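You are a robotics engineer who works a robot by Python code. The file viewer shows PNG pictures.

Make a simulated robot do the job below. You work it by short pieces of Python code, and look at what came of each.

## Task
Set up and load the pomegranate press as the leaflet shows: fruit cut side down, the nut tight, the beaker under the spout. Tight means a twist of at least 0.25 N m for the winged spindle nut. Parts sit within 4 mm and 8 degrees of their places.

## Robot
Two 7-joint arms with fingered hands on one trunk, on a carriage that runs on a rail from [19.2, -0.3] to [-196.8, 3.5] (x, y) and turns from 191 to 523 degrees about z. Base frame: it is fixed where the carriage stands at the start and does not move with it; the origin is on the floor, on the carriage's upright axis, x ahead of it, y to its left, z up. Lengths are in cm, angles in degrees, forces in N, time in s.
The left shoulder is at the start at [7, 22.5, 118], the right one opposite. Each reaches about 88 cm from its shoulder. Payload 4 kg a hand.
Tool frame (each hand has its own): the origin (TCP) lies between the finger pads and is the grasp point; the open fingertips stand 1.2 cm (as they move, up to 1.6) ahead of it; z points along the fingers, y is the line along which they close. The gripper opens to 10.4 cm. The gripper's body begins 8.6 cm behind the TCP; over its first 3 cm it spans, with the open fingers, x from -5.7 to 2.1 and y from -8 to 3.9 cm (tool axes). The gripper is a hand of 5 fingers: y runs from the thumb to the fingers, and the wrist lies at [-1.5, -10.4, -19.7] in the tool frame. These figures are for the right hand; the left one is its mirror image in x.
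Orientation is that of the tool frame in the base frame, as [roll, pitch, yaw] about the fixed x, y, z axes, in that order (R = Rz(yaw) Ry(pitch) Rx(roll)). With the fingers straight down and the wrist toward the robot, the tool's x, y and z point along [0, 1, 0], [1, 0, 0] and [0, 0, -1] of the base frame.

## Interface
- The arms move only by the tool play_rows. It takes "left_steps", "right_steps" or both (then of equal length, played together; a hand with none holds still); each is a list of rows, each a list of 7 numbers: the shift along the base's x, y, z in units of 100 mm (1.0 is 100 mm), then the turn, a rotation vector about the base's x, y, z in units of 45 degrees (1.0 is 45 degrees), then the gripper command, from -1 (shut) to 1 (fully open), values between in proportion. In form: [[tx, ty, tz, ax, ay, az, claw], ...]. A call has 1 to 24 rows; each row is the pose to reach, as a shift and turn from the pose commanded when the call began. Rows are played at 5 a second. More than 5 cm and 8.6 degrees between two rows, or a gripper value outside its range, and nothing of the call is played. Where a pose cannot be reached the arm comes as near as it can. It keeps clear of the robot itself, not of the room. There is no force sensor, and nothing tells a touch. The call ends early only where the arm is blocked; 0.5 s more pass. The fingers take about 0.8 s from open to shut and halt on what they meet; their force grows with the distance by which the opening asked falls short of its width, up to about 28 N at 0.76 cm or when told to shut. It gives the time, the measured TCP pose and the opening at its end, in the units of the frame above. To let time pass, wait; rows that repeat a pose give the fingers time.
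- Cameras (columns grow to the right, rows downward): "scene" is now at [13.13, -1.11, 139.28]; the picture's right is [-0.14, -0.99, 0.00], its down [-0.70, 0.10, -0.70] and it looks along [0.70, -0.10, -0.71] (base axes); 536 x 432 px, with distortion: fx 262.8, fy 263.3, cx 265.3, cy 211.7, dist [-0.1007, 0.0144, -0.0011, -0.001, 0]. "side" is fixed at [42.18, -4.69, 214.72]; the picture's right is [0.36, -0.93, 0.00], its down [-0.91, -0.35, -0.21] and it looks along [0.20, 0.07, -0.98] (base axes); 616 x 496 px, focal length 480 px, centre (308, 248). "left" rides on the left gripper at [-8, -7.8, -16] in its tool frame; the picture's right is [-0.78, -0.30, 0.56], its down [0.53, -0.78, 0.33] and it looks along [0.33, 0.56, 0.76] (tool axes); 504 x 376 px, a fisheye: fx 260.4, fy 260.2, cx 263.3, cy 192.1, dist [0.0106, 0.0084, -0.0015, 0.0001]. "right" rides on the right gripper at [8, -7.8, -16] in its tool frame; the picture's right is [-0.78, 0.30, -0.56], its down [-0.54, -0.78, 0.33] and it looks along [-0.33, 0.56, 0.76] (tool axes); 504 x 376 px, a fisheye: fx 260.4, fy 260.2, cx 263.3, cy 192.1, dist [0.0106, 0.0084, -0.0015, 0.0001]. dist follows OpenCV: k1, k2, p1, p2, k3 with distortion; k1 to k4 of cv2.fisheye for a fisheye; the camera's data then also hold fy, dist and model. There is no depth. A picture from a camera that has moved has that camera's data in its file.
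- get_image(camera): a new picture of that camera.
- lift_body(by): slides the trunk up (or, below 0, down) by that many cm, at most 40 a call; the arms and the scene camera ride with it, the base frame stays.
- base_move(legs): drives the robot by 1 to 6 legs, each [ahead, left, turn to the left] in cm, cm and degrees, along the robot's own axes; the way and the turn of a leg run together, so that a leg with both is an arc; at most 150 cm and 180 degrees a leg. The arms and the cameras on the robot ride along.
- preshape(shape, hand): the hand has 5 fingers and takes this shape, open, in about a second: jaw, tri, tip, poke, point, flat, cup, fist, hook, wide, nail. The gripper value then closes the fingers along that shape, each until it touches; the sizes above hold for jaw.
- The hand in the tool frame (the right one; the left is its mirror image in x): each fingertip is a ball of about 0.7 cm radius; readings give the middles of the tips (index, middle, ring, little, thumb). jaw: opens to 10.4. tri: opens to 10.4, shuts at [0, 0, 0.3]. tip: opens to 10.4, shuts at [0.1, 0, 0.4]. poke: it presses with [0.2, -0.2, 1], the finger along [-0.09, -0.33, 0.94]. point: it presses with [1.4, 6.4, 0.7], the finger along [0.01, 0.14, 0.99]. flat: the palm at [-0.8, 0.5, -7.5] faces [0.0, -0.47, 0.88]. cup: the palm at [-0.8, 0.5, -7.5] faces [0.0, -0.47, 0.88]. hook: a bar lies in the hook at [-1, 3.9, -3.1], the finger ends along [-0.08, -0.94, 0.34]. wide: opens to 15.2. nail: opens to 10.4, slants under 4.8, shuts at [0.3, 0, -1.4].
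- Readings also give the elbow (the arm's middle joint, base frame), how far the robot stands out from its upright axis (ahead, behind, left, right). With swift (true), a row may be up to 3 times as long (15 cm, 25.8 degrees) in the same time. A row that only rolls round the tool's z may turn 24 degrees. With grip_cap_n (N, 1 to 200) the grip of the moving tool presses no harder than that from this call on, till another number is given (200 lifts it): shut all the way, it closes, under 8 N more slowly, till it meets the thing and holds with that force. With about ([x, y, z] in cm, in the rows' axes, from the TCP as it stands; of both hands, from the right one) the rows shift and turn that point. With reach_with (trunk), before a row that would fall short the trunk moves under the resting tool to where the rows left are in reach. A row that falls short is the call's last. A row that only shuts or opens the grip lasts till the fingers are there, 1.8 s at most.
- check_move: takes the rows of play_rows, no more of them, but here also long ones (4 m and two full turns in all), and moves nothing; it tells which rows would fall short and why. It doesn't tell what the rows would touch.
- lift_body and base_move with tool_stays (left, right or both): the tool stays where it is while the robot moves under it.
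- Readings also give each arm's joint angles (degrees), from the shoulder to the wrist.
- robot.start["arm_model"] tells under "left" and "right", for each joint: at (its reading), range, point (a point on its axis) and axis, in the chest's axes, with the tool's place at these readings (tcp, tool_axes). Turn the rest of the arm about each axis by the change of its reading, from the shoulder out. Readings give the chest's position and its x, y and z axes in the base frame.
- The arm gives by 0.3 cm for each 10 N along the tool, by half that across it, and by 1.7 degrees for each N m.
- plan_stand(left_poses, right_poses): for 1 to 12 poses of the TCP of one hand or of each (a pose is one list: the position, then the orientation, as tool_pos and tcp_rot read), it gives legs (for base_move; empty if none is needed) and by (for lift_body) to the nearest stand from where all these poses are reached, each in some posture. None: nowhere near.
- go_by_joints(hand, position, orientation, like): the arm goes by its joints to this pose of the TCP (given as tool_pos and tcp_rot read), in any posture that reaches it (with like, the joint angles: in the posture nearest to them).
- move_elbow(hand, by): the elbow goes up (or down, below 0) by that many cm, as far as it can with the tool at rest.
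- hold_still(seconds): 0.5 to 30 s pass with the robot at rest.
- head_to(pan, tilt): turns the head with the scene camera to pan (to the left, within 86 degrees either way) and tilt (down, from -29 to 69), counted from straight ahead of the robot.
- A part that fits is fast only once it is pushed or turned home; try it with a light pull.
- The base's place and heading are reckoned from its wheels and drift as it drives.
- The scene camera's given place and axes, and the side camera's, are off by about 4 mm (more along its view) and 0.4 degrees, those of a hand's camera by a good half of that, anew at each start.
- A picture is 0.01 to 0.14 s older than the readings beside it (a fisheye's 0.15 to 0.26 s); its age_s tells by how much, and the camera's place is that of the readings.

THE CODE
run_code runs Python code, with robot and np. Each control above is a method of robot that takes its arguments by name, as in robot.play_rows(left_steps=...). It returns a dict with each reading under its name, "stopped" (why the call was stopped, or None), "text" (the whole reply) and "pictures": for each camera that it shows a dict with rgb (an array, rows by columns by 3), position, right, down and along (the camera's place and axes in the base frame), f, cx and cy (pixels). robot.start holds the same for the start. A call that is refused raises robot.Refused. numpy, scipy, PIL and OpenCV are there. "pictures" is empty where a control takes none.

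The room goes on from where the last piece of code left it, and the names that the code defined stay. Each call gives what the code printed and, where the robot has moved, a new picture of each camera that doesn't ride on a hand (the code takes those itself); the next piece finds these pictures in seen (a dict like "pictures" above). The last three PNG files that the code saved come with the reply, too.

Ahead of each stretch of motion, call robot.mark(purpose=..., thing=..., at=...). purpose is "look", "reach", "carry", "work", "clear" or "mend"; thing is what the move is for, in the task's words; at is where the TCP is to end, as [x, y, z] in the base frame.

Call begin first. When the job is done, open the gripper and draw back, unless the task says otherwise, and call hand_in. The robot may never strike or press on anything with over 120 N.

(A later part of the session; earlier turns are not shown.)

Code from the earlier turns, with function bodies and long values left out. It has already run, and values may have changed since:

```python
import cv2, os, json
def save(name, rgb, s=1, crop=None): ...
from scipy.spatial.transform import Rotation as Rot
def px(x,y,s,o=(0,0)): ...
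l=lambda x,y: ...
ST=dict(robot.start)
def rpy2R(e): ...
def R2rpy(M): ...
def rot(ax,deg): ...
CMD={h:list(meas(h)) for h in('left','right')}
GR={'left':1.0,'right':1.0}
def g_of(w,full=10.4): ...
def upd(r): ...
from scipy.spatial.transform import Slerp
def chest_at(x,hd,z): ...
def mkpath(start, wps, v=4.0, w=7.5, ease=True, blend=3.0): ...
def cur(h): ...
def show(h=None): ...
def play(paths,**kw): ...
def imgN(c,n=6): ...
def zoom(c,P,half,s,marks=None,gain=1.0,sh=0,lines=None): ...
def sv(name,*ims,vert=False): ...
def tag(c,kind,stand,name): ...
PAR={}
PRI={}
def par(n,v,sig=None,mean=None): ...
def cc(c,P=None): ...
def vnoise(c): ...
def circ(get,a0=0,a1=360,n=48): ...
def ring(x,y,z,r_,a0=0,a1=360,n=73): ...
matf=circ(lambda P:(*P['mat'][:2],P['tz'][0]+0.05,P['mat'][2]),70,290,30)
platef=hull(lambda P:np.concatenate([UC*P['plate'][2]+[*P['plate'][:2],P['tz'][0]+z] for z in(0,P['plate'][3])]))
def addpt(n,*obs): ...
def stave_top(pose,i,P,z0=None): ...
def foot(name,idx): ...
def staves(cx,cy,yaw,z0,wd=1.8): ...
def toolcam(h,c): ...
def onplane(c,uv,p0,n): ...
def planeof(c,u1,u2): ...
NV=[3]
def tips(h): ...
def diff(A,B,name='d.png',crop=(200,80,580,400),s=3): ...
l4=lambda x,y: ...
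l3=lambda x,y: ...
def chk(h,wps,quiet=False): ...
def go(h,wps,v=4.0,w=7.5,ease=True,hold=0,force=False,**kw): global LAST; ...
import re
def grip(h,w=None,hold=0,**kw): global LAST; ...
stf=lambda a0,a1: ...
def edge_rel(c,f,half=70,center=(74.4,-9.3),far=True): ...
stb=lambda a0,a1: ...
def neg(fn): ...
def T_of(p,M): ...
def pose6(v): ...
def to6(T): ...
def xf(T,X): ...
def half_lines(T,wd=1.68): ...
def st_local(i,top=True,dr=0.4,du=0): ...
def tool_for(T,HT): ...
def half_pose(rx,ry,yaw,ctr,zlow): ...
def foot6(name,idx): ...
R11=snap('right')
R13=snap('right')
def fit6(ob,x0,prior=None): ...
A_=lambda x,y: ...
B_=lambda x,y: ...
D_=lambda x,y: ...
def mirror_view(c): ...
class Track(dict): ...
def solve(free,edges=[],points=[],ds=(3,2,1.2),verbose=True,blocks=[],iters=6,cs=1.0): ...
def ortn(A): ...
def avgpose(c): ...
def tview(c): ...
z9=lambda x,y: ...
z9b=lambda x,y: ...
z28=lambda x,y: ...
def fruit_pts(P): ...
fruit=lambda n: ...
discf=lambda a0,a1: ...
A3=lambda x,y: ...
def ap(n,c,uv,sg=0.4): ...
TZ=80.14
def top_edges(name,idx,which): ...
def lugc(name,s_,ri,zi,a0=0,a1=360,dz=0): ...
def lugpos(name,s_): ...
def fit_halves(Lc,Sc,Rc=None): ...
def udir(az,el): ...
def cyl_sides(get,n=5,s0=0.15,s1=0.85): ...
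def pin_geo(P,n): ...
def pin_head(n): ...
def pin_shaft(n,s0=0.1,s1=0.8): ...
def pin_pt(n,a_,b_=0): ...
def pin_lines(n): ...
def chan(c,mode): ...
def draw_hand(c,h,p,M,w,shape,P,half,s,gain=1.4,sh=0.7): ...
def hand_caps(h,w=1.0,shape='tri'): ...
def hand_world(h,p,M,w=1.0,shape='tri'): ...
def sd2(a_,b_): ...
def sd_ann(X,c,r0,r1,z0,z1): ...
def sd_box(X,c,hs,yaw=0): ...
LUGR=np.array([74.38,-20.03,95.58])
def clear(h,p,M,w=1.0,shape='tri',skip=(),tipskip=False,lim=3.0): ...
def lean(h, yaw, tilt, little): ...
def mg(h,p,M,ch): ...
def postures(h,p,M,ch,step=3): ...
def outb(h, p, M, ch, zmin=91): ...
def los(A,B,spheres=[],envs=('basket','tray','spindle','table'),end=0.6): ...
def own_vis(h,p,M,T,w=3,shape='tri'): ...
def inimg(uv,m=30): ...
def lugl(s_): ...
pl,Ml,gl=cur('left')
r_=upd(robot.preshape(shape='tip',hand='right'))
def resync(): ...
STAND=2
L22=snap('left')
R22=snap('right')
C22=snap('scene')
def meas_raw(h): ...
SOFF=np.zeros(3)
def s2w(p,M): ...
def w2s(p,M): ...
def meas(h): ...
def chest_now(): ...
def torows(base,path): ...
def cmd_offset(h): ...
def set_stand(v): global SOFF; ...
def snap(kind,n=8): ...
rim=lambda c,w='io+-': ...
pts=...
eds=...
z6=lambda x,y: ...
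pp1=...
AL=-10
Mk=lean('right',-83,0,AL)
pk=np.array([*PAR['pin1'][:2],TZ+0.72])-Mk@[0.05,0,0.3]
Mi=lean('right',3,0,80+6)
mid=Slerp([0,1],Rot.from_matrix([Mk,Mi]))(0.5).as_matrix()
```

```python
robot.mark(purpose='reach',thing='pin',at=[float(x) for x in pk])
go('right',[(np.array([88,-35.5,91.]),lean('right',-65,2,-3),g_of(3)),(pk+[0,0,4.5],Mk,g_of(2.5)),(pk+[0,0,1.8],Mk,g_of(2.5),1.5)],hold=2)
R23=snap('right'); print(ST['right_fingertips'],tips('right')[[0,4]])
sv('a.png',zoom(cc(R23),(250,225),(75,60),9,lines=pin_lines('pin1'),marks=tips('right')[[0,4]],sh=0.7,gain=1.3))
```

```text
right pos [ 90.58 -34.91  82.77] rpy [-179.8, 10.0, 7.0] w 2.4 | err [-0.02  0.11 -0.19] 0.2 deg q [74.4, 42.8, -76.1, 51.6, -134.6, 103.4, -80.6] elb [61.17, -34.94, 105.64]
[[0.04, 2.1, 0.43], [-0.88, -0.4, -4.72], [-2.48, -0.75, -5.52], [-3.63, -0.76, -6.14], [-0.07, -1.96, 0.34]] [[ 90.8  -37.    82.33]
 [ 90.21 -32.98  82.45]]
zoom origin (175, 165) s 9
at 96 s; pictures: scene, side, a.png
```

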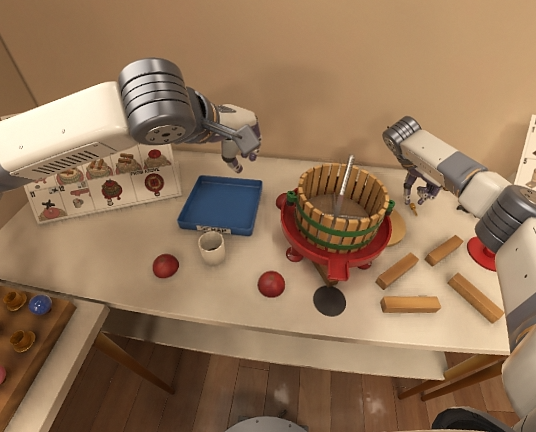

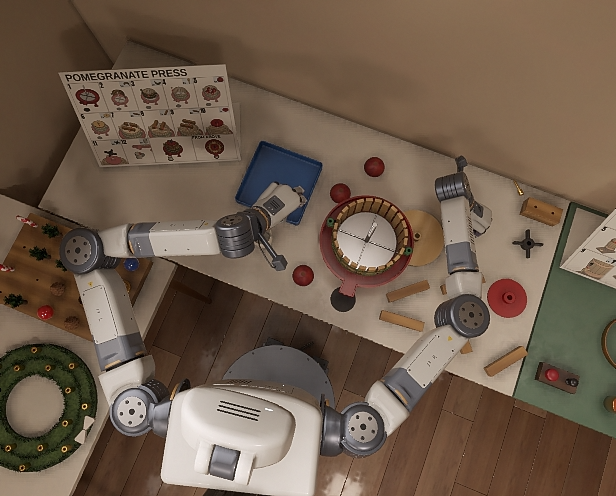

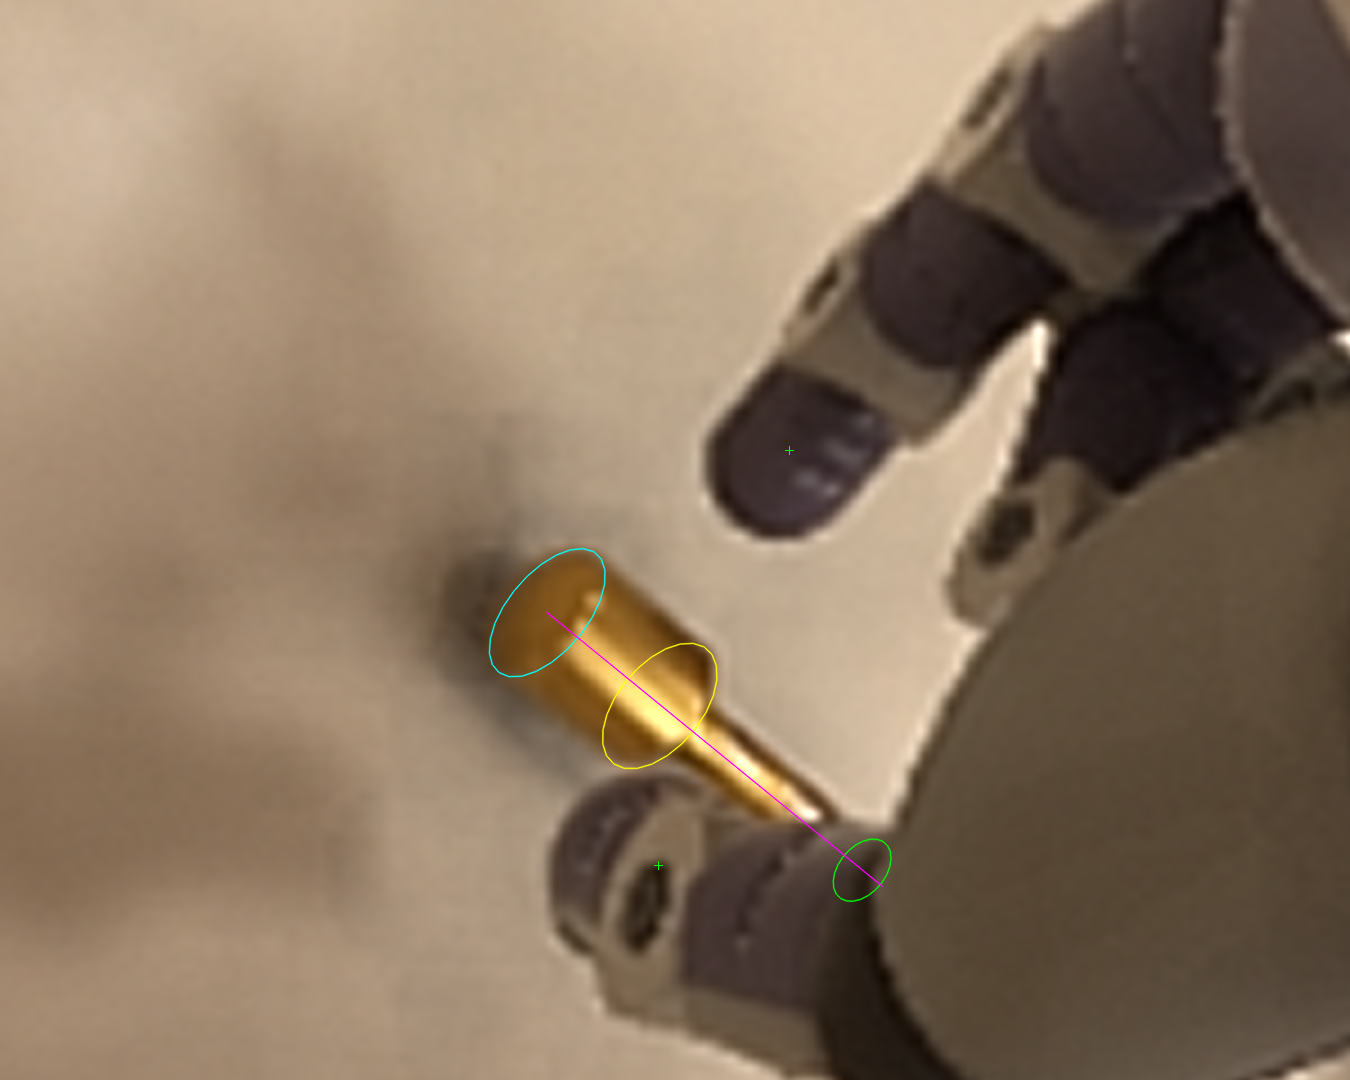

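```python
p,M,g=cur('right')
go('right',[(p+[0.1,-0.03,-1.64],M,g,0.9)]); print(tips('right')[[0,4]])
grip('right',grip_cap_n=9); print(tips('right')[[0,4]])
R24=snap('right')
sv('a.png',zoom(cc(R24),(250,225),(60,50),9,lines=pin_lines('pin1'),marks=tips('right')[[0,4]],sh=0.7,gain=1.5))
```

```text
right pos [ 90.59 -34.93  81.34] rpy [-179.9, 9.9, 7.0] w 2.41 | err [-0.11  0.12  0.02] 0.2 deg q [73.3, 42.0, -76.4, 50.0, -134.7, 101.6, -80.3] elb [61.4, -34.56, 104.55]
[[ 90.82 -36.9   80.94]
 [ 90.22 -33.    81.02]]
right pos [ 90.62 -35.06  81.33] rpy [179.9, 10.0, 6.9] w 0.45 | err [-0.08 -0.01  0.01] 0.1 deg q [73.3, 42.1, -76.4, 50.1, -134.8, 101.7, -80.3] elb [61.09, -34.44, 104.79]
tips [[0.0, 1.28, 0.46], [-0.88, -0.4, -4.72], [-2.48, -0.75, -5.52], [-3.63, -0.76, -6.14], [0.06, -1.25, 0.32]]
[[ 90.7  -36.35  80.88]
 [ 90.47 -33.82  81.  ]]
zoom origin (190, 175) s 9
at 98 s; pictures: scene, side, a.png
```

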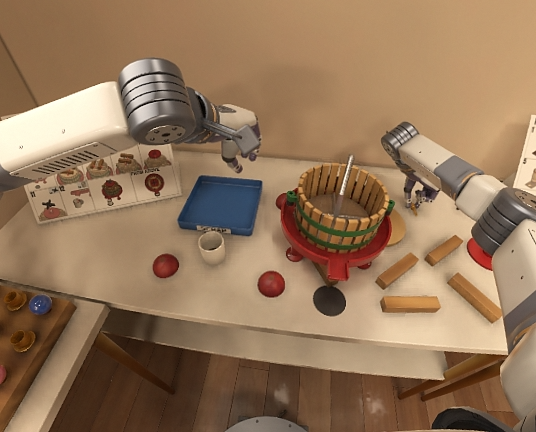

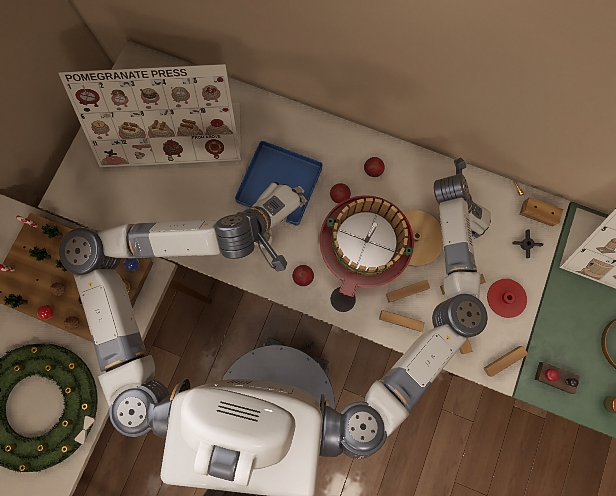

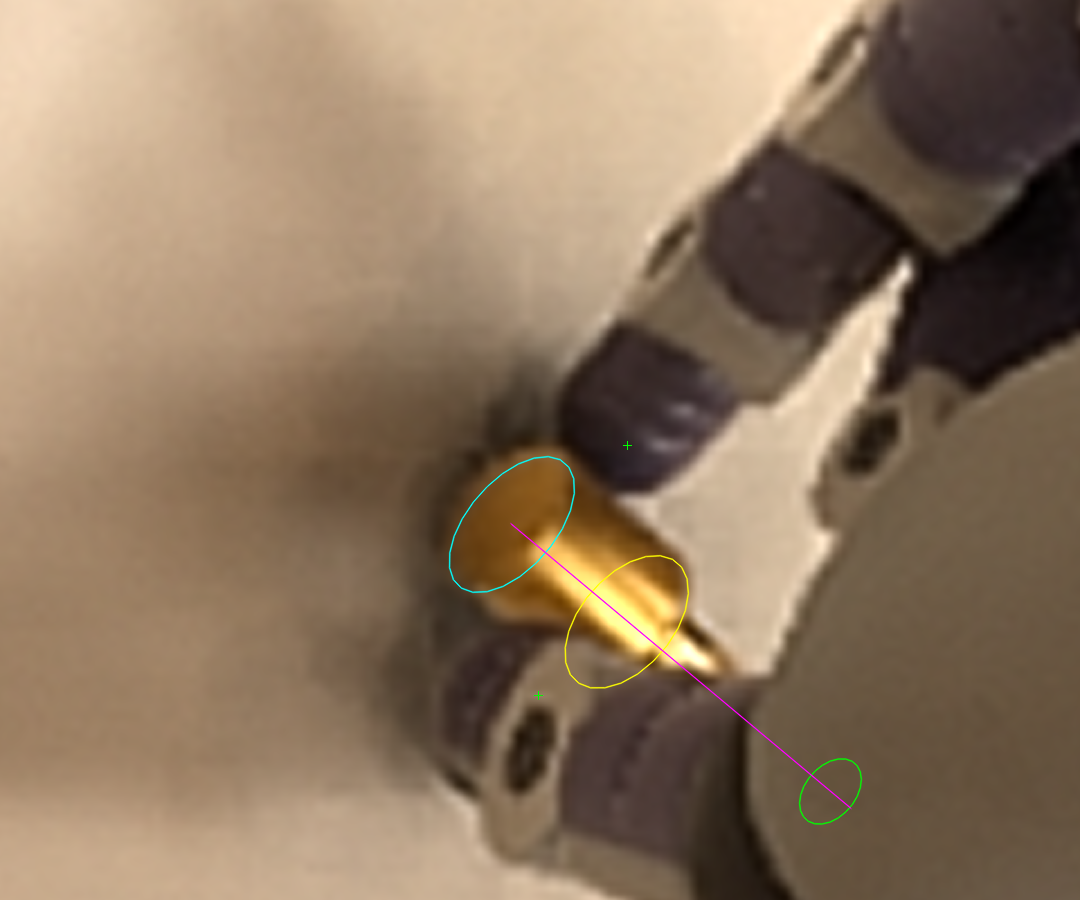

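```python
robot.mark(purpose='carry',thing='pin',at=[float(x) for x in LUGR+[0,0,1]])
p,M,g=cur('right'); PO=np.array([68,-4.0,103.9]); MO=lean('left',-22,15,-17); print(clear('left',PO,MO,2,'tri',lim=6))
wl=[(np.array([68,3,104.8]),lean('left',-23,15,-12),g_of(1.2)),(PO,MO,g_of(0.8))]; assert chk('left',wl)
pr=mkpath(cur('right'),[(p+[0,0,3.0],M,-1,0.8)]); pl=mkpath(cur('left'),wl,v=3.2)
play({'right':pr+[pr[-1]]*2,'left':pl+[pl[-1]]})
R25=snap('right'); print(ST['right_fingertips'])
par('pinH',PAR['pin1']+[0,0,3,0,0])
sv('a.png',zoom(cc(R25),(250,225),(60,50),9,lines=pin_lines('pinH'),marks=tips('right')[[0,4]],sh=0.7,gain=1.5))
```

```text
{'basket': 4.47, 'spindle': 3.9}
every row is in reach
right pos [ 90.64 -34.9   84.23] rpy [179.9, 10.0, 6.9] w 0.56 | err [-0.06  0.15 -0.09] 0.1 deg q [75.7, 42.8, -76.4, 51.7, -134.6, 104.2, -81.1] elb [61.16, -35.05, 106.31]
left pos [ 68.11  -3.84 103.92] rpy [164.5, -16.4, 72.4] w 0.85 | err [0.11 0.16 0.02] 0.1 deg q [100.9, -0.1, -85.5, 107.1, 47.6, -88.8, 67.5] elb [52.17, 29.47, 118.78]
[[0.05, 1.07, 0.46], [-0.91, -0.26, -5.5], [-2.48, -0.69, -6.32], [-3.53, -0.75, -6.78], [-0.03, -1.26, 0.28]]
zoom origin (190, 175) s 9
at 100 s; pictures: scene, side, a.png
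```

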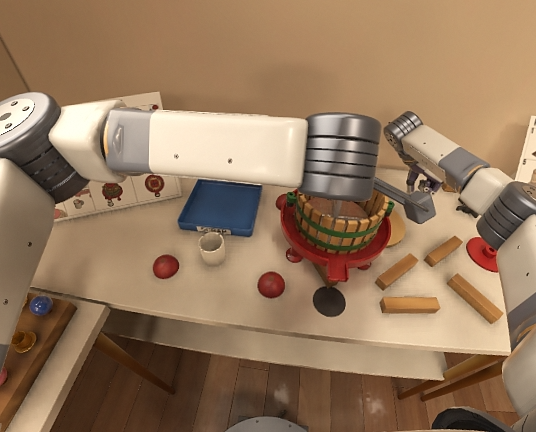

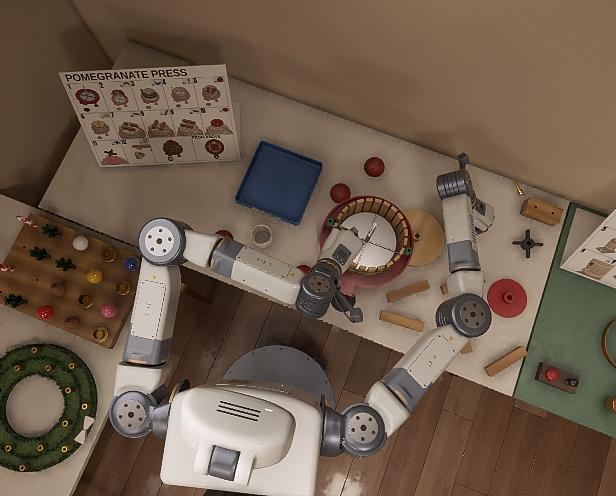

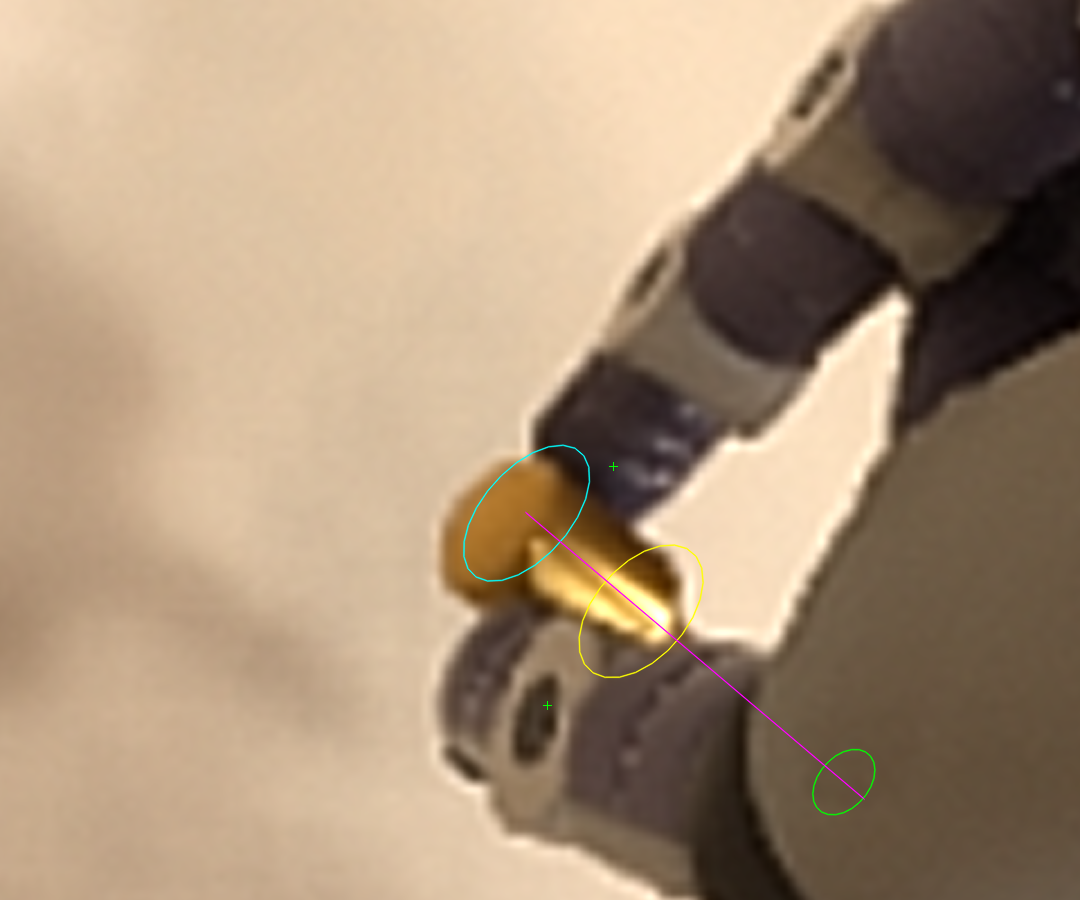

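```python
def path_clear(h,pth,w=None,shape='tri',skip=(),other=None,lim=2.0):
    worst={}
    for i,(p,M,g) in enumerate(pth):
        ww=w if w is not None else max((g+1)/2*10.4*0.95,0)
        d=clear(h,p,M,round(ww,1),shape,skip=skip,lim=lim)
        if other is not None:
            X,r_=hand_world(h,p,M,round(ww,1),shape); x=(np.linalg.norm(X[:,None]-other[0][None],axis=2)-r_[:,None]-other[1][None]).min()
            if x<lim+4: d['other']=float(round(x,1))
        for k_,v in d.items():
            if k_ not in worst or v<worst[k_][0]: worst[k_]=(v,i)
    return worst
LUGR=np.array([*lugpos('G3',1),95.58]); LUGL=np.array([*lugpos('G3',-1),95.58]); print(LUGR,LUGL)
Mi=lean('right',3,0,74); hc=np.array([0.02,-0.1,0.37]); ph=LUGR+[0,0,2+4.27]-Mi@hc
p,M,g=cur('right'); SL=Slerp([0,1],Rot.from_matrix([M,Mi]))
wps=[(np.array([87,-35,92.]),SL(0.25).as_matrix(),-1),(np.array([79,-30,101.]),SL(0.7).as_matrix(),-1),(ph+[0,-1.2,1.2],Mi,-1),(ph,Mi,-1,1.0)]
print(path_clear('right',mkpath(cur('right'),wps,w=6.5),1.2,'tip',other=hand_world('left',*meas('left'),1,'tri')))
go('right',wps,w=6.5,hold=2)
L26=snap('left',16); R26=snap('right'); C26=snap('scene'); S26=snap('side'); print(ST['right_fingertips'])
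pm,Mm=meas('right'); par('pv',[*(pm+Mm@hc),0,0])
lr=[ring(*LUGR,0.9),ring(*LUGR,0.34)]
sv('a.png',zoom(cc(L26),LUGR+[0,0,4],(40,55),9,lines=pin_lines('pv')+lr,sh=0.9,gain=1.5),zoom(cc(R26),(250,245),(55,55),8,lines=pin_lines('pv')+lr,sh=0.7,gain=1.5))
sv('b.png',zoom(cc(C26),LUGR+[0,0,4],(25,28),14,lines=pin_lines('pv')+lr,gain=1.3),zoom(cc(S26),LUGR+[0,0,4],(25,28),14,lines=pin_lines('pv')+lr,gain=1.5))
```

```text
[ 74.31 -20.06  95.58] [74.49  1.29 95.58]
{}
right pos [ 74.39 -20.31 101.86] rpy [-180.0, -73.9, 92.7] w 0.46 | err [-0.03  0.11 -0.07] 0.2 deg q [119.6, 100.8, -126.2, 112.9, -27.8, 26.9, -173.7] elb [36.15, -53.89, 108.49]
[[0.05, 1.07, 0.46], [-0.91, -0.27, -5.73], [-2.52, -0.47, -6.41], [-3.67, -0.54, -7.03], [-0.05, -1.11, 0.31]]
zoom origin (327, 25) s 9
zoom origin (195, 190) s 8
zoom origin (373, 160) s 14
zoom origin (387, 219) s 14
at 105 s; pictures: scene, side, a.png, b.png
```

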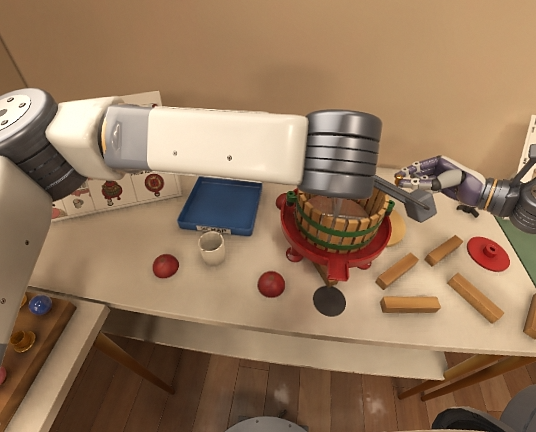

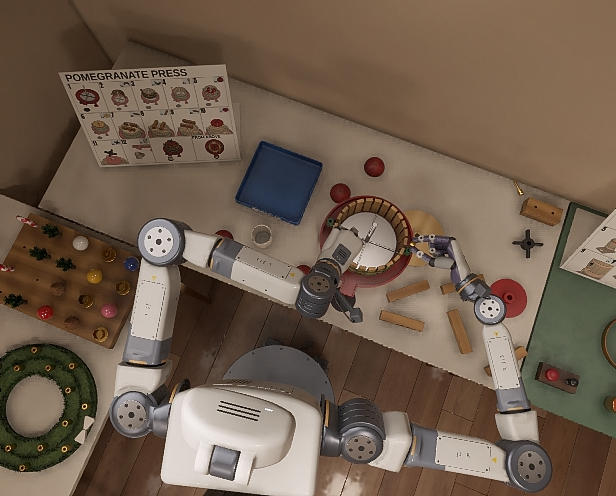

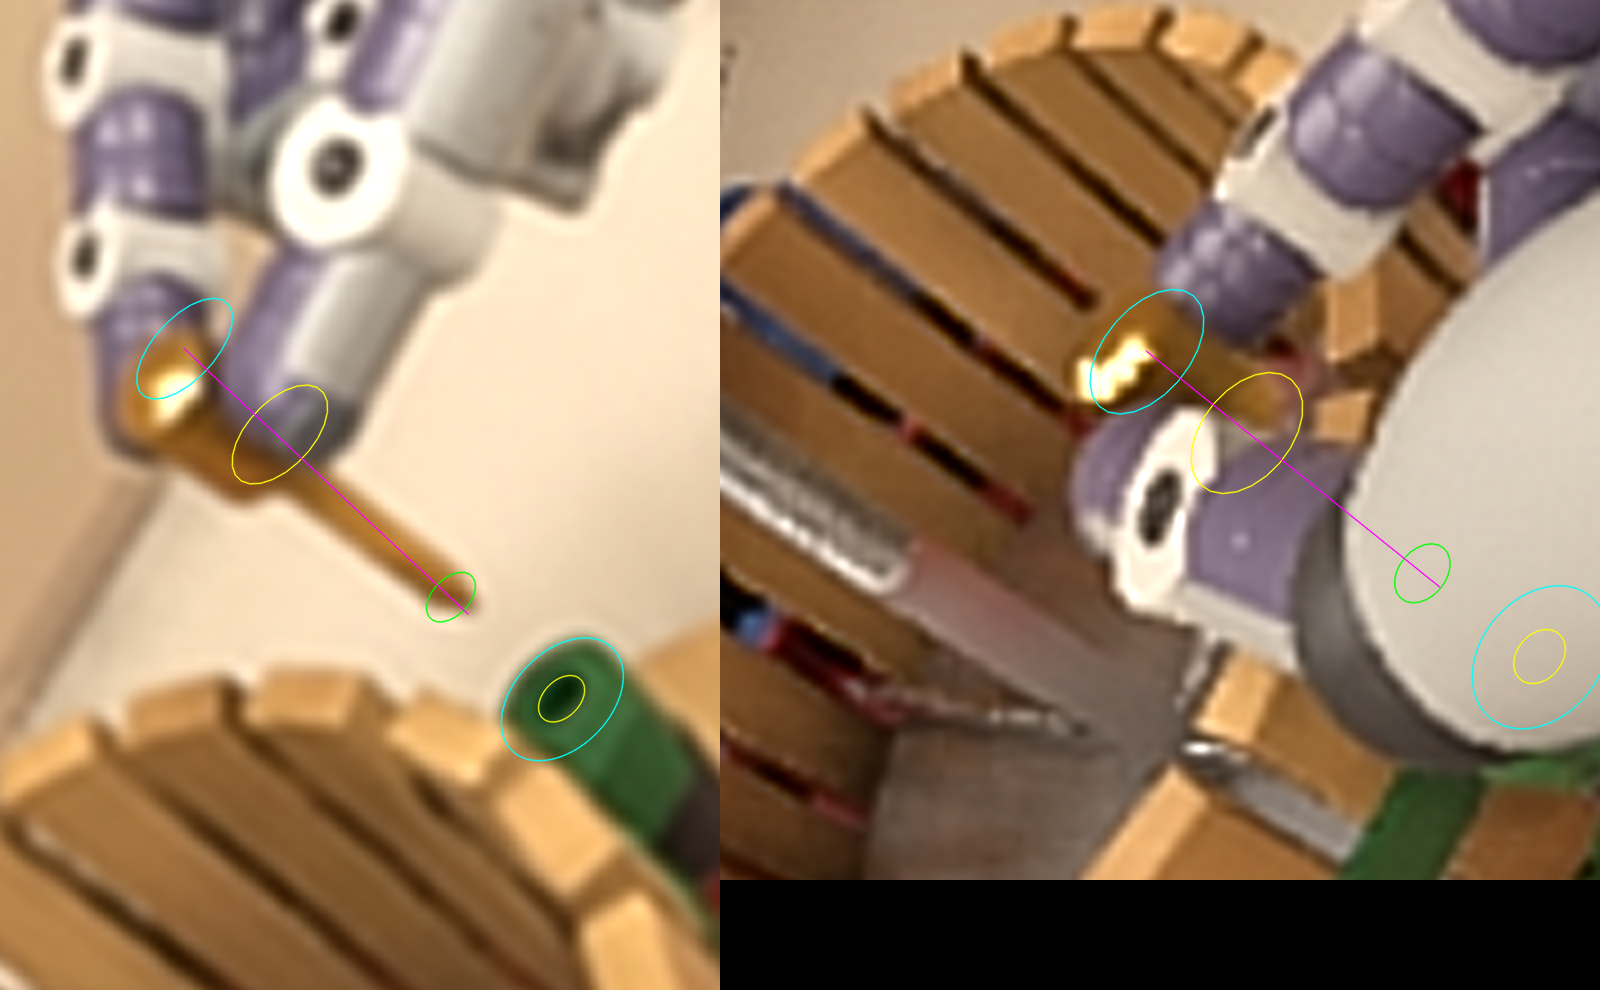

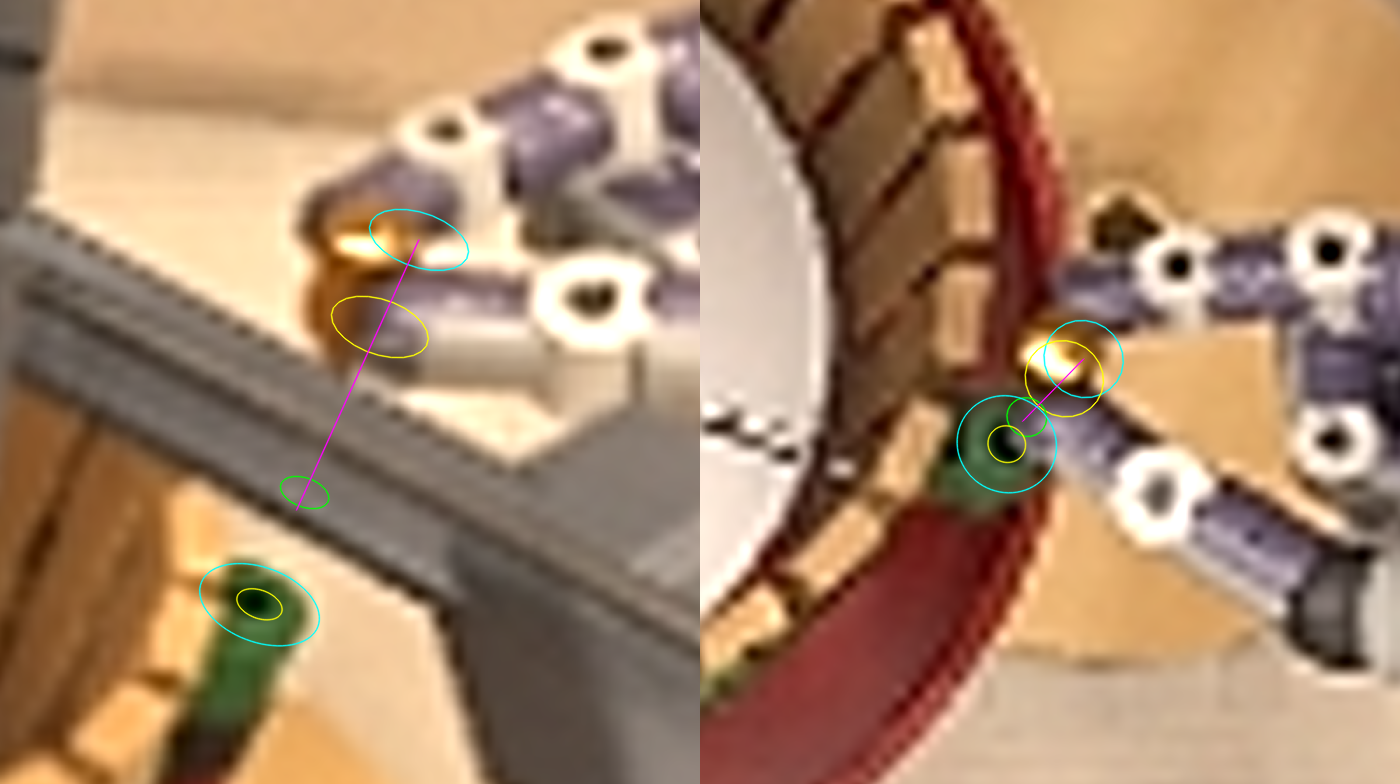

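```python
A_=lambda x,y:px(x,y,9,(327,25)); B_=lambda x,y:px(x-720,y,8,(195,190)); D_=lambda x,y:px(x,y,14,(373,160)); E_=lambda x,y:px(x-700,y,14,(387,219))
par('hole',LUGR,[.15,.15,.1])
def hole_edges(c,sg=0.3): return [(c,neg(circ(lambda P:(*P['hole'],0.33),0,360,12)),'bright',sg)]
def neg(fn):
    def g(P,k):
        X,Xo,Xt=fn(P,k); return X,2*X-Xo,Xt
    return g
hp=lambda P:P['hole']
pts=[(L26,pin_pt('pv',-1),A_(160,388),0.6),(L26,pin_pt('pv',1,1),A_(480,610),0.5),(R26,pin_pt('pv',-1),B_(1120,358),0.8),(C26,pin_pt('pv',-1),D_(372,241),0.4),(S26,pin_pt('pv',-1),E_(1058,355),0.4),
     (L26,hp,A_(559,698),0.3),(C26,hp,D_(257,601),0.3),(S26,hp,E_(1007,443),0.6)]
PAR['pv']=PAR['pv']+[0,0.4,0,0,-7]; PRI['pv']=(PAR['pv']*[1,1,1,0,0],np.array([.3,.6,.3,4,30]))
solve(['pv','hole'],[],pts,cs=3,verbose=False)
solve(['pv','hole']+['v_'+c['name'] for c in(L26,R26,C26)],[(L26,pin_shaft('pv',0.25,0.8),'nb',0.25)],pts,ds=(1.5,1))
tipp=pin_pt('pv',1,1)(PAR); print('tip-hole',tipp-PAR['hole'],'head in tool',Mm.T@(PAR['pv'][:3]-pm))
lr=[ring(*PAR['hole'],0.9),ring(*PAR['hole'],0.34)]
sv('a.png',zoom(cc(L26),LUGR+[0,0,3.5],(35,35),11,lines=pin_lines('pv')+lr,sh=0.9,gain=1.3),zoom(cc(R26),(250,240),(35,35),11,lines=pin_lines('pv')+lr,sh=0.7,gain=1.8))
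```

```text
pv [ 74.23 -19.63 101.7   -0.65  -6.68] +- [0.06 0.05 0.07 1.33 0.78]
hole [ 74.33 -20.05  95.59] +- [0.09 0.06 0.08]
edges Le71:7/0.09
points Le71:1.5 Le71:0.6 Ri72:0.1 Sc73:1.0 Si74:0.1 Le71:0.0 Sc73:0.1 Si74:0.1
tip-hole [-0.14 -0.08  1.88] head in tool [ 0.04 -0.13  0.7 ]
zoom origin (335, 48) s 11
zoom origin (215, 205) s 11
at 105 s; pictures: a.png
```

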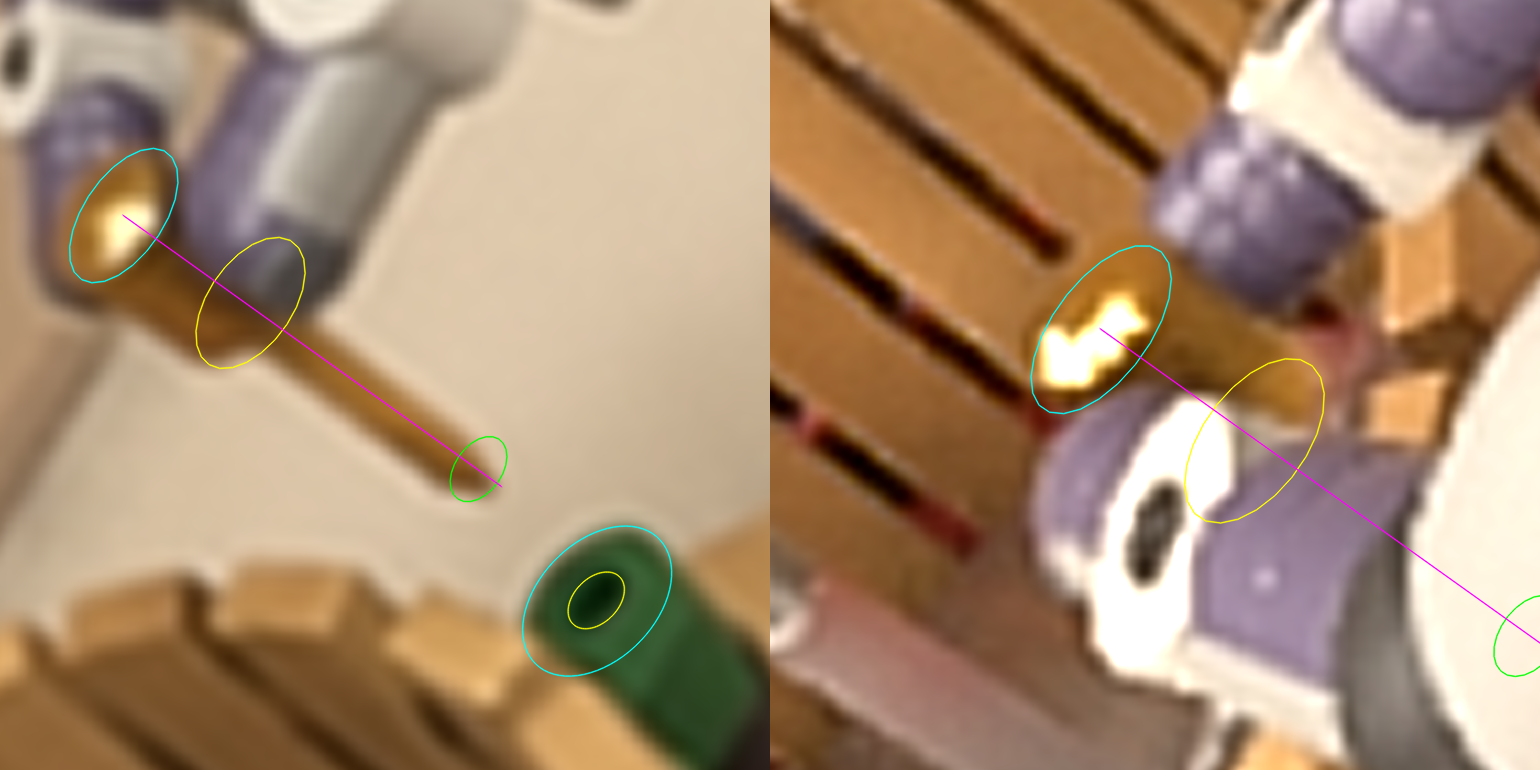

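```python
PAR['pd']=np.array([0.64,1.55,0.28,3.49]); PRI['pd']=(PAR['pd'].copy(),np.array([.01,.03,.05,.05]))
solve(['pv','hole'],[],pts,cs=3,verbose=False)
solve(['pv','hole','pd']+['v_'+c['name'] for c in(L26,R26,C26)],[(L26,pin_shaft('pv',0.25,0.8),'nb',0.25)],pts,ds=(2.5,1.5))
tipp=pin_pt('pv',1,1)(PAR); print('tip-hole',tipp-PAR['hole'],'head in tool',Mm.T@(PAR['pv'][:3]-pm))
sv('a.png',zoom(cc(L26),LUGR+[0,0,3.5],(35,35),11,lines=pin_lines('pv')+lr+[np.array([PAR['hole'],PAR['hole']+[0,0,7]])],sh=0.9,gain=1.3))
def upright(h,name,tipgoal,frac=1.0):
    # commanded pose that stands the pin upright (by frac) with its tip at tipgoal
    c,u,*_=pin_geo(PAR,name); tp=pin_pt(name,1,1)(PAR); ax=np.cross(u,[0,0,-1]); Rr=Rot.from_rotvec(ax*frac).as_matrix(); p,M=CMD[h]
    return np.array(tipgoal)+Rr@(p-tp),Rr@M
for fr_ in(1,0.5):
    p1,M1=upright('right','pv',PAR['hole']+[0,0,0.4],fr_); print(p1,R2rpy(M1)); chk('right',[(p1,M1,-1),(p1-[0,0,3.9],M1,-1)])
```

```text
pv [ 74.25 -19.58 101.69  -0.76  -5.94] +- [0.06 0.04 0.07 1.46 0.67]
hole [ 74.32 -20.06  95.59] +- [0.09 0.06 0.08]
pd [0.64 1.55 0.25 3.49] +- [0.01 0.03 0.01 0.05]
edges Le71:14/0.10
points Le71:1.0 Le71:0.4 Ri72:0.1 Sc73:0.7 Si74:0.3 Le71:0.0 Sc73:0.1 Si74:0.0
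tip-hole [-0.12  0.03  1.86] head in tool [ 0.04 -0.1   0.75]
zoom origin (335, 48) s 11
[ 74.49 -20.91 100.41] [173.96 -79.81  98.89]
right hand would fall short: row 1, 2 (row 1: joint 3, 7 at its end (1 is at the shoulder); short by 0.5 cm and 2.0 degrees; another posture of the arm reaches the last pose; with reach_with the robot looks for a place from which the rows are in reach)
[ 74.52 -20.68 100.45] [177.64 -76.92  95.29]
right hand would fall short: row 2 (row 2: joint 3, 7 at its end (1 is at the shoulder); short by 3.7 cm and 0.0 degrees; another posture of the arm reaches the last pose; with reach_with the robot looks for a place from which the rows are in reach)
at 105 s; pictures: scene, side, a.png
```

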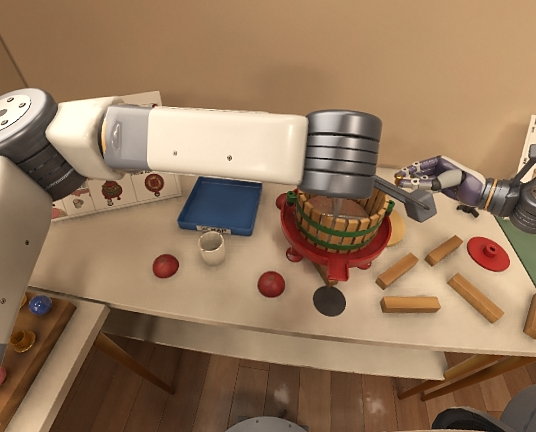

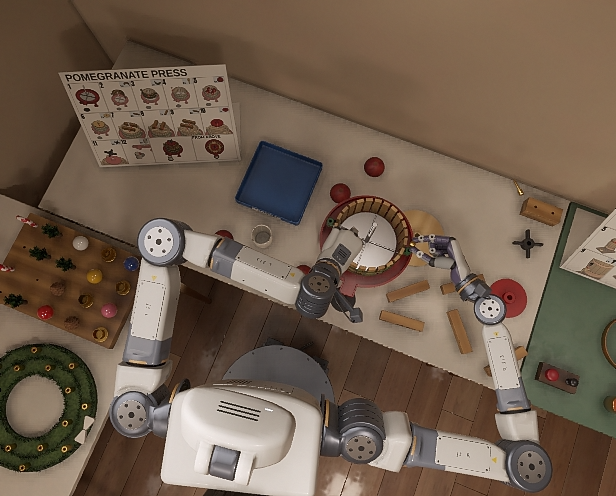

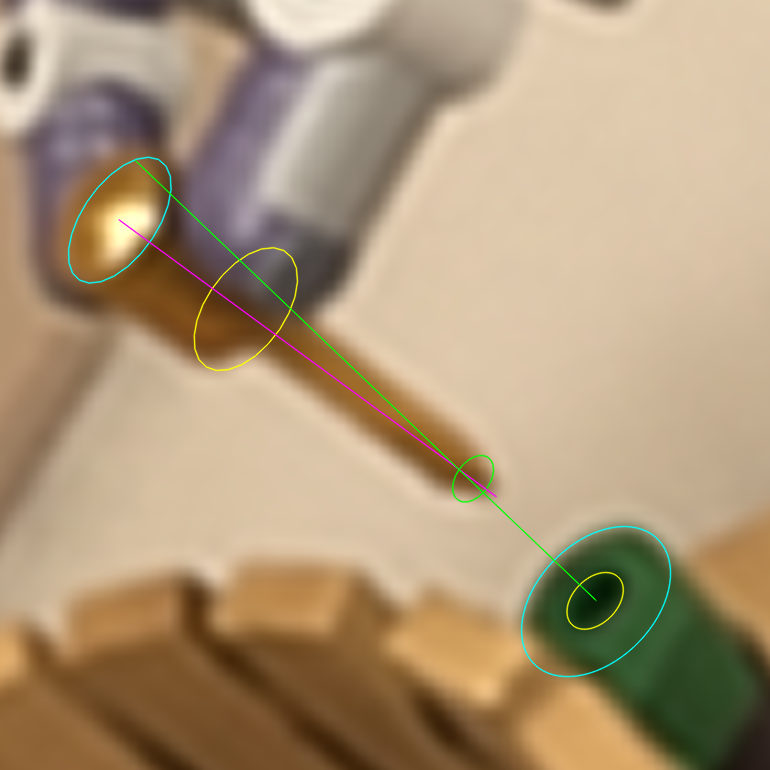

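```python
for dy in(-12,-6,0,6,12,18):
  for fr_ in(0,0.5,1):
    p1,M1=upright('right','pv',PAR['hole']+[0,0,0.4],fr_); Z=rot('z',dy); o=PAR['hole']; p1=o+Z@(p1-o); M1=Z@M1
    t=robot.check_move(right_steps=[[float(x) for x in q] for q in torows(CMD['right'],[(p1,M1,-1),(p1-[0,0,2],M1,-1),(p1-[0,0,3.9],M1,-1)])])['text'].split('\n')[0]
    print(dy,fr_,t[:130],clear('right',p1-[0,0,3.9],M1,0.9,'tip',lim=0.7))
p1,M1=upright('right','pv',PAR['hole']+[0,0,-1.5],1)
for z in(112,106,100): print(z); postures('right',p1,M1,chest_at(18.6,14.4,z),2)
```

```text
-12 0 every row is in reach {'lugs': 0.21}
-12 0.5 every row is in reach {'lugs': 0.2}
-12 1 right hand would fall short: row 3 (row 3: joint 3, 7 at its end (1 is at the shoulder); short by 1.4 cm and 0.0 degrees; another  {'lugs': 0.21}
-6 0 every row is in reach {'lugs': 0.21}
-6 0.5 right hand would fall short: row 3 (row 3: joint 3, 7 at its end (1 is at the shoulder); short by 1.6 cm and 0.0 degrees; another  {'lugs': 0.2}
-6 1 right hand would fall short: row 2, 3 (row 2: joint 3, 7 at its end (1 is at the shoulder); short by 1.1 cm and 0.0 degrees; anoth {'lugs': 0.21}
0 0 right hand would fall short: row 3 (row 3: joint 3, 7 at its end (1 is at the shoulder); short by 2.1 cm and 0.0 degrees; another  {'basket': 0.59, 'lugs': 0.21}
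0 0.5 right hand would fall short: row 2, 3 (row 2: joint 3, 7 at its end (1 is at the shoulder); short by 1.8 cm and 0.0 degrees; anoth {'lugs': 0.2}
0 1 right hand would fall short: row 1, 2, 3 (row 1: joint 3, 7 at its end (1 is at the shoulder); short by 0.5 cm and 2.0 degrees; an {'lugs': 0.21}
6 0 right hand would fall short: row 1, 2, 3 (row 1: joint 3, 7 at its end (1 is at the shoulder); short by 0.5 cm and 2.0 degrees; an {'basket': 0.45, 'lugs': 0.21}
6 0.5 right hand would fall short: row 1, 2, 3 (row 1: joint 3, 7 at its end (1 is at the shoulder); short by 0.8 cm and 3.0 degrees; an {'basket': 0.69, 'lugs': 0.2}
6 1 right hand would fall short: row 1, 2, 3 (row 1: joint 3, 7 at its end (1 is at the shoulder); short by 1.0 cm and 5.0 degrees; an {'lugs': 0.21}
12 0 right hand would fall short: row 1, 2, 3 (row 1: joint 3, 7 at its end (1 is at the shoulder); short by 0.9 cm and 7.0 degrees; an {'basket': 0.31, 'lugs': 0.21}
12 0.5 right hand would fall short: row 1, 2, 3 (row 1: joint 3, 7 at its end (1 is at the shoulder); short by 1.0 cm and 8.0 degrees; an {'basket': 0.55, 'lugs': 0.2}
12 1 right hand would fall short: row 1, 2, 3 (row 1: joint 3, 7 at its end (1 is at the shoulder); short by 1.2 cm and 10.0 degrees; a {'lugs': 0.21}
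18 0 right hand would fall short: row 1, 2, 3 (row 1: joint 3, 7 at its end (1 is at the shoulder); short by 1.2 cm and 12.0 degrees; a {'basket': 0.17, 'hoop': 0.65, 'lugs': 0.21}
18 0.5 right hand would fall short: row 1, 2, 3 (row 1: joint 3, 7 at its end (1 is at the shoulder); short by 1.2 cm and 13.0 degrees; a {'basket': 0.41, 'lugs': 0.2}
18 1 right hand would fall short: row 1, 2, 3 (row 1: joint 3, 7 at its end (1 is at the shoulder); short by 1.3 cm and 14.0 degrees; a {'basket': 0.66, 'lugs': 0.21}
112
     m 26 [   3.   29.   35.  109.  -86.   74. -146.] elb [ 39. -36.  83.]
     m 24 [  14.   16.   43.  109.  -97.   91. -146.] elb [ 43. -29.  81.]
     m  8 [  26.    6.   53.  109. -108.  107. -150.] elb [ 48. -21.  82.]
     m  6 [119.  15. 136. 109. 109. 108. 105.] elb [ 62. -23. 127.]
     m  2 [130.  27. 145. 109.  98.  92. 101.] elb [ 58. -31. 130.]
     m  7 [-40. 139. -29. 109.  87.  75. 100.] elb [ 54. -38. 130.]
     m 22 [-29. 125. -24. 109.  74.  59. 103.] elb [ 48. -45. 127.]
     m 34 [-15. 110. -25. 109.  58.  44. 112.] elb [ 44. -50. 122.]
     m 34 [ 27.  97. -54. 109.  31.  32. 131.] elb [ 39. -53. 115.]
     m  7 [-46.  78.  33. 109.  -9.  28. 165.] elb [ 36. -54. 107.]
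     m 13 [ -17.   56.   24.  109.  -56.   42. -159.] elb [ 35. -49.  94.]
     m 22 [  -7.   42.   28.  109.  -73.   58. -149.] elb [ 36. -43.  87.]
106
     m 32 [  10.   32.   36.  112.  -87.   78. -136.] elb [ 42. -37.  78.]
     m 20 [  21.   19.   43.  112.  -98.   95. -137.] elb [ 47. -29.  77.]
     m  3 [  33.    8.   52.  112. -109.  111. -141.] elb [ 51. -22.  79.]
     m  8 [129.  13. 133. 112. 106. 106. 110.] elb [ 59. -23. 126.]
     m  6 [141.  25. 141. 112.  95.  89. 107.] elb [ 55. -30. 129.]
     m  4 [-28. 142. -33. 112.  84.  72. 107.] elb [ 50. -38. 128.]
     m 18 [-17. 129. -29. 112.  72.  56. 111.] elb [ 45. -45. 125.]
     m 32 [ -1. 115. -30. 112.  54.  41. 122.] elb [ 41. -50. 119.]
     m 27 [ 33. 102. -51. 112.  24.  30. 145.] elb [ 38. -53. 111.]
     m  7 [ -36.   73.   37.  112.  -36.   32. -165.] elb [ 35. -53.  98.]
     m 18 [ -23.   66.   31.  112.  -50.   38. -154.] elb [ 36. -52.  94.]
     m 30 [  -7.   52.   29.  112.  -69.   53. -142.] elb [ 37. -47.  86.]
     m 32 [   5.   38.   33.  112.  -82.   69. -137.] elb [ 40. -41.  80.]
100
     m 31 [  19.   35.   35.  113.  -89.   82. -127.] elb [ 46. -38.  75.]
     m 16 [  30.   22.   41.  113.  -99.   99. -128.] elb [ 51. -30.  74.]
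     m  3 [132.   5. 125. 113. 108. 112. 119.] elb [ 57. -18. 122.]
     m 12 [144.  15. 134. 113.  97.  95. 116.] elb [ 53. -25. 126.]
     m  5 [156.  27. 142. 113.  86.  78. 115.] elb [ 48. -33. 126.]
     m  0 [-18. 146. -35. 113.  81.  70. 116.] elb [ 46. -37. 126.]
     m 14 [ -7. 132. -31. 113.  68.  53. 121.] elb [ 42. -44. 122.]
     m 28 [  8. 119. -31. 113.  49.  38. 134.] elb [ 38. -50. 115.]
     m 12 [ 34. 105. -44. 113.  17.  29. 160.] elb [ 36. -53. 107.]
     m 19 [ -37.   76.   47.  113.  -41.   35. -152.] elb [ 36. -53.  94.]
     m 29 [ -19.   69.   36.  113.  -54.   41. -143.] elb [ 37. -52.  89.]
     m 31 [  -8.   63.   32.  113.  -63.   48. -136.] elb [ 38. -50.  85.]
     m 31 [   7.   49.   31.  113.  -78.   65. -129.] elb [ 42. -45.  79.]
at 105 s; pictures: scene, side
```

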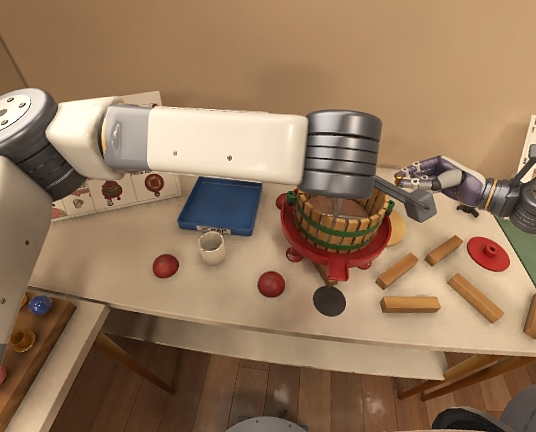

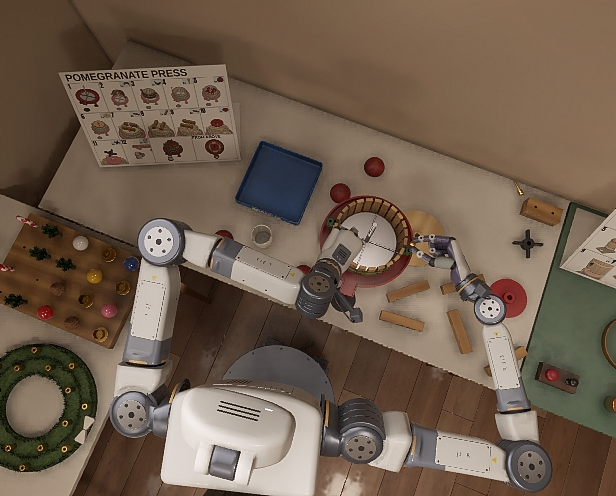

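```python
p1,M1=upright('right','pv',PAR['hole']+[0,0,0.45],0.85); Z=rot('z',-17); o=PAR['hole']; p1=o+Z@(p1-o); M1=Z@M1
print(chk('right',[(p1,M1,-1),(p1-[0,0,2],M1,-1),(p1-[0,0,3.9],M1,-1)]),clear('right',p1-[0,0,3.9],M1,1.0,'tip',lim=1))
Tprev=T_of(*meas('right'))
go('right',[(p1,M1,-1)],w=5.5,hold=1,grip_cap_n=6)
L27=snap('left',16); R27=snap('right'); C27=snap('scene'); S27=snap('side'); print(ST['right_fingertips'])
def carry_pin(name,Tprev,h):
    c,u,*_=pin_geo(PAR,name); D=T_of(*meas(h))@np.linalg.inv(Tprev); c=xf(D,c); u=D[:3,:3]@u; PAR[name]=np.array([*c,57.3*u[0]/-u[2],57.3*u[1]/-u[2]]); PRI[name]=(PAR[name].copy(),np.array([.15,.25,.12,2,6]))
carry_pin('pv',Tprev,'right'); print(PAR['pv'])
sv('a.png',zoom(cc(L27),LUGR+[0,0,2.5],(35,35),11,lines=pin_lines('pv')+lr+[np.array([PAR['hole'],PAR['hole']+[0,0,7]])],sh=0.9,gain=1.3),zoom(cc(R27),(250,240),(35,35),11,lines=pin_lines('pv')+lr,sh=0.7,gain=1.8))
sv('b.png',zoom(cc(C27),LUGR+[0,0,3],(25,28),14,lines=pin_lines('pv')+lr,gain=1.3),zoom(cc(S27),LUGR+[0,0,4],(25,28),14,lines=pin_lines('pv')+lr,gain=1.2))
```

```text
every row is in reach
True {'basket': 1.0, 'lugs': 0.26}
right pos [ 74.23 -20.72 100.47] rpy [175.7, -78.9, 79.9] w 0.46 | err [-0.03  0.14 -0.  ] 0.2 deg q [116.9, 107.7, -130.3, 124.5, -35.4, 2.9, -167.2] elb [32.19, -53.95, 107.32]
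[[0.05, 1.07, 0.46], [-0.91, -0.27, -5.73], [-2.52, -0.47, -6.41], [-3.67, -0.54, -7.03], [0.01, -1.13, 0.28]]
[ 74.32 -19.97 100.36  -0.42  -0.77]
zoom origin (341, 54) s 11
zoom origin (215, 205) s 11
zoom origin (371, 165) s 14
zoom origin (387, 219) s 14
at 107 s; pictures: scene, side, a.png, b.png
```

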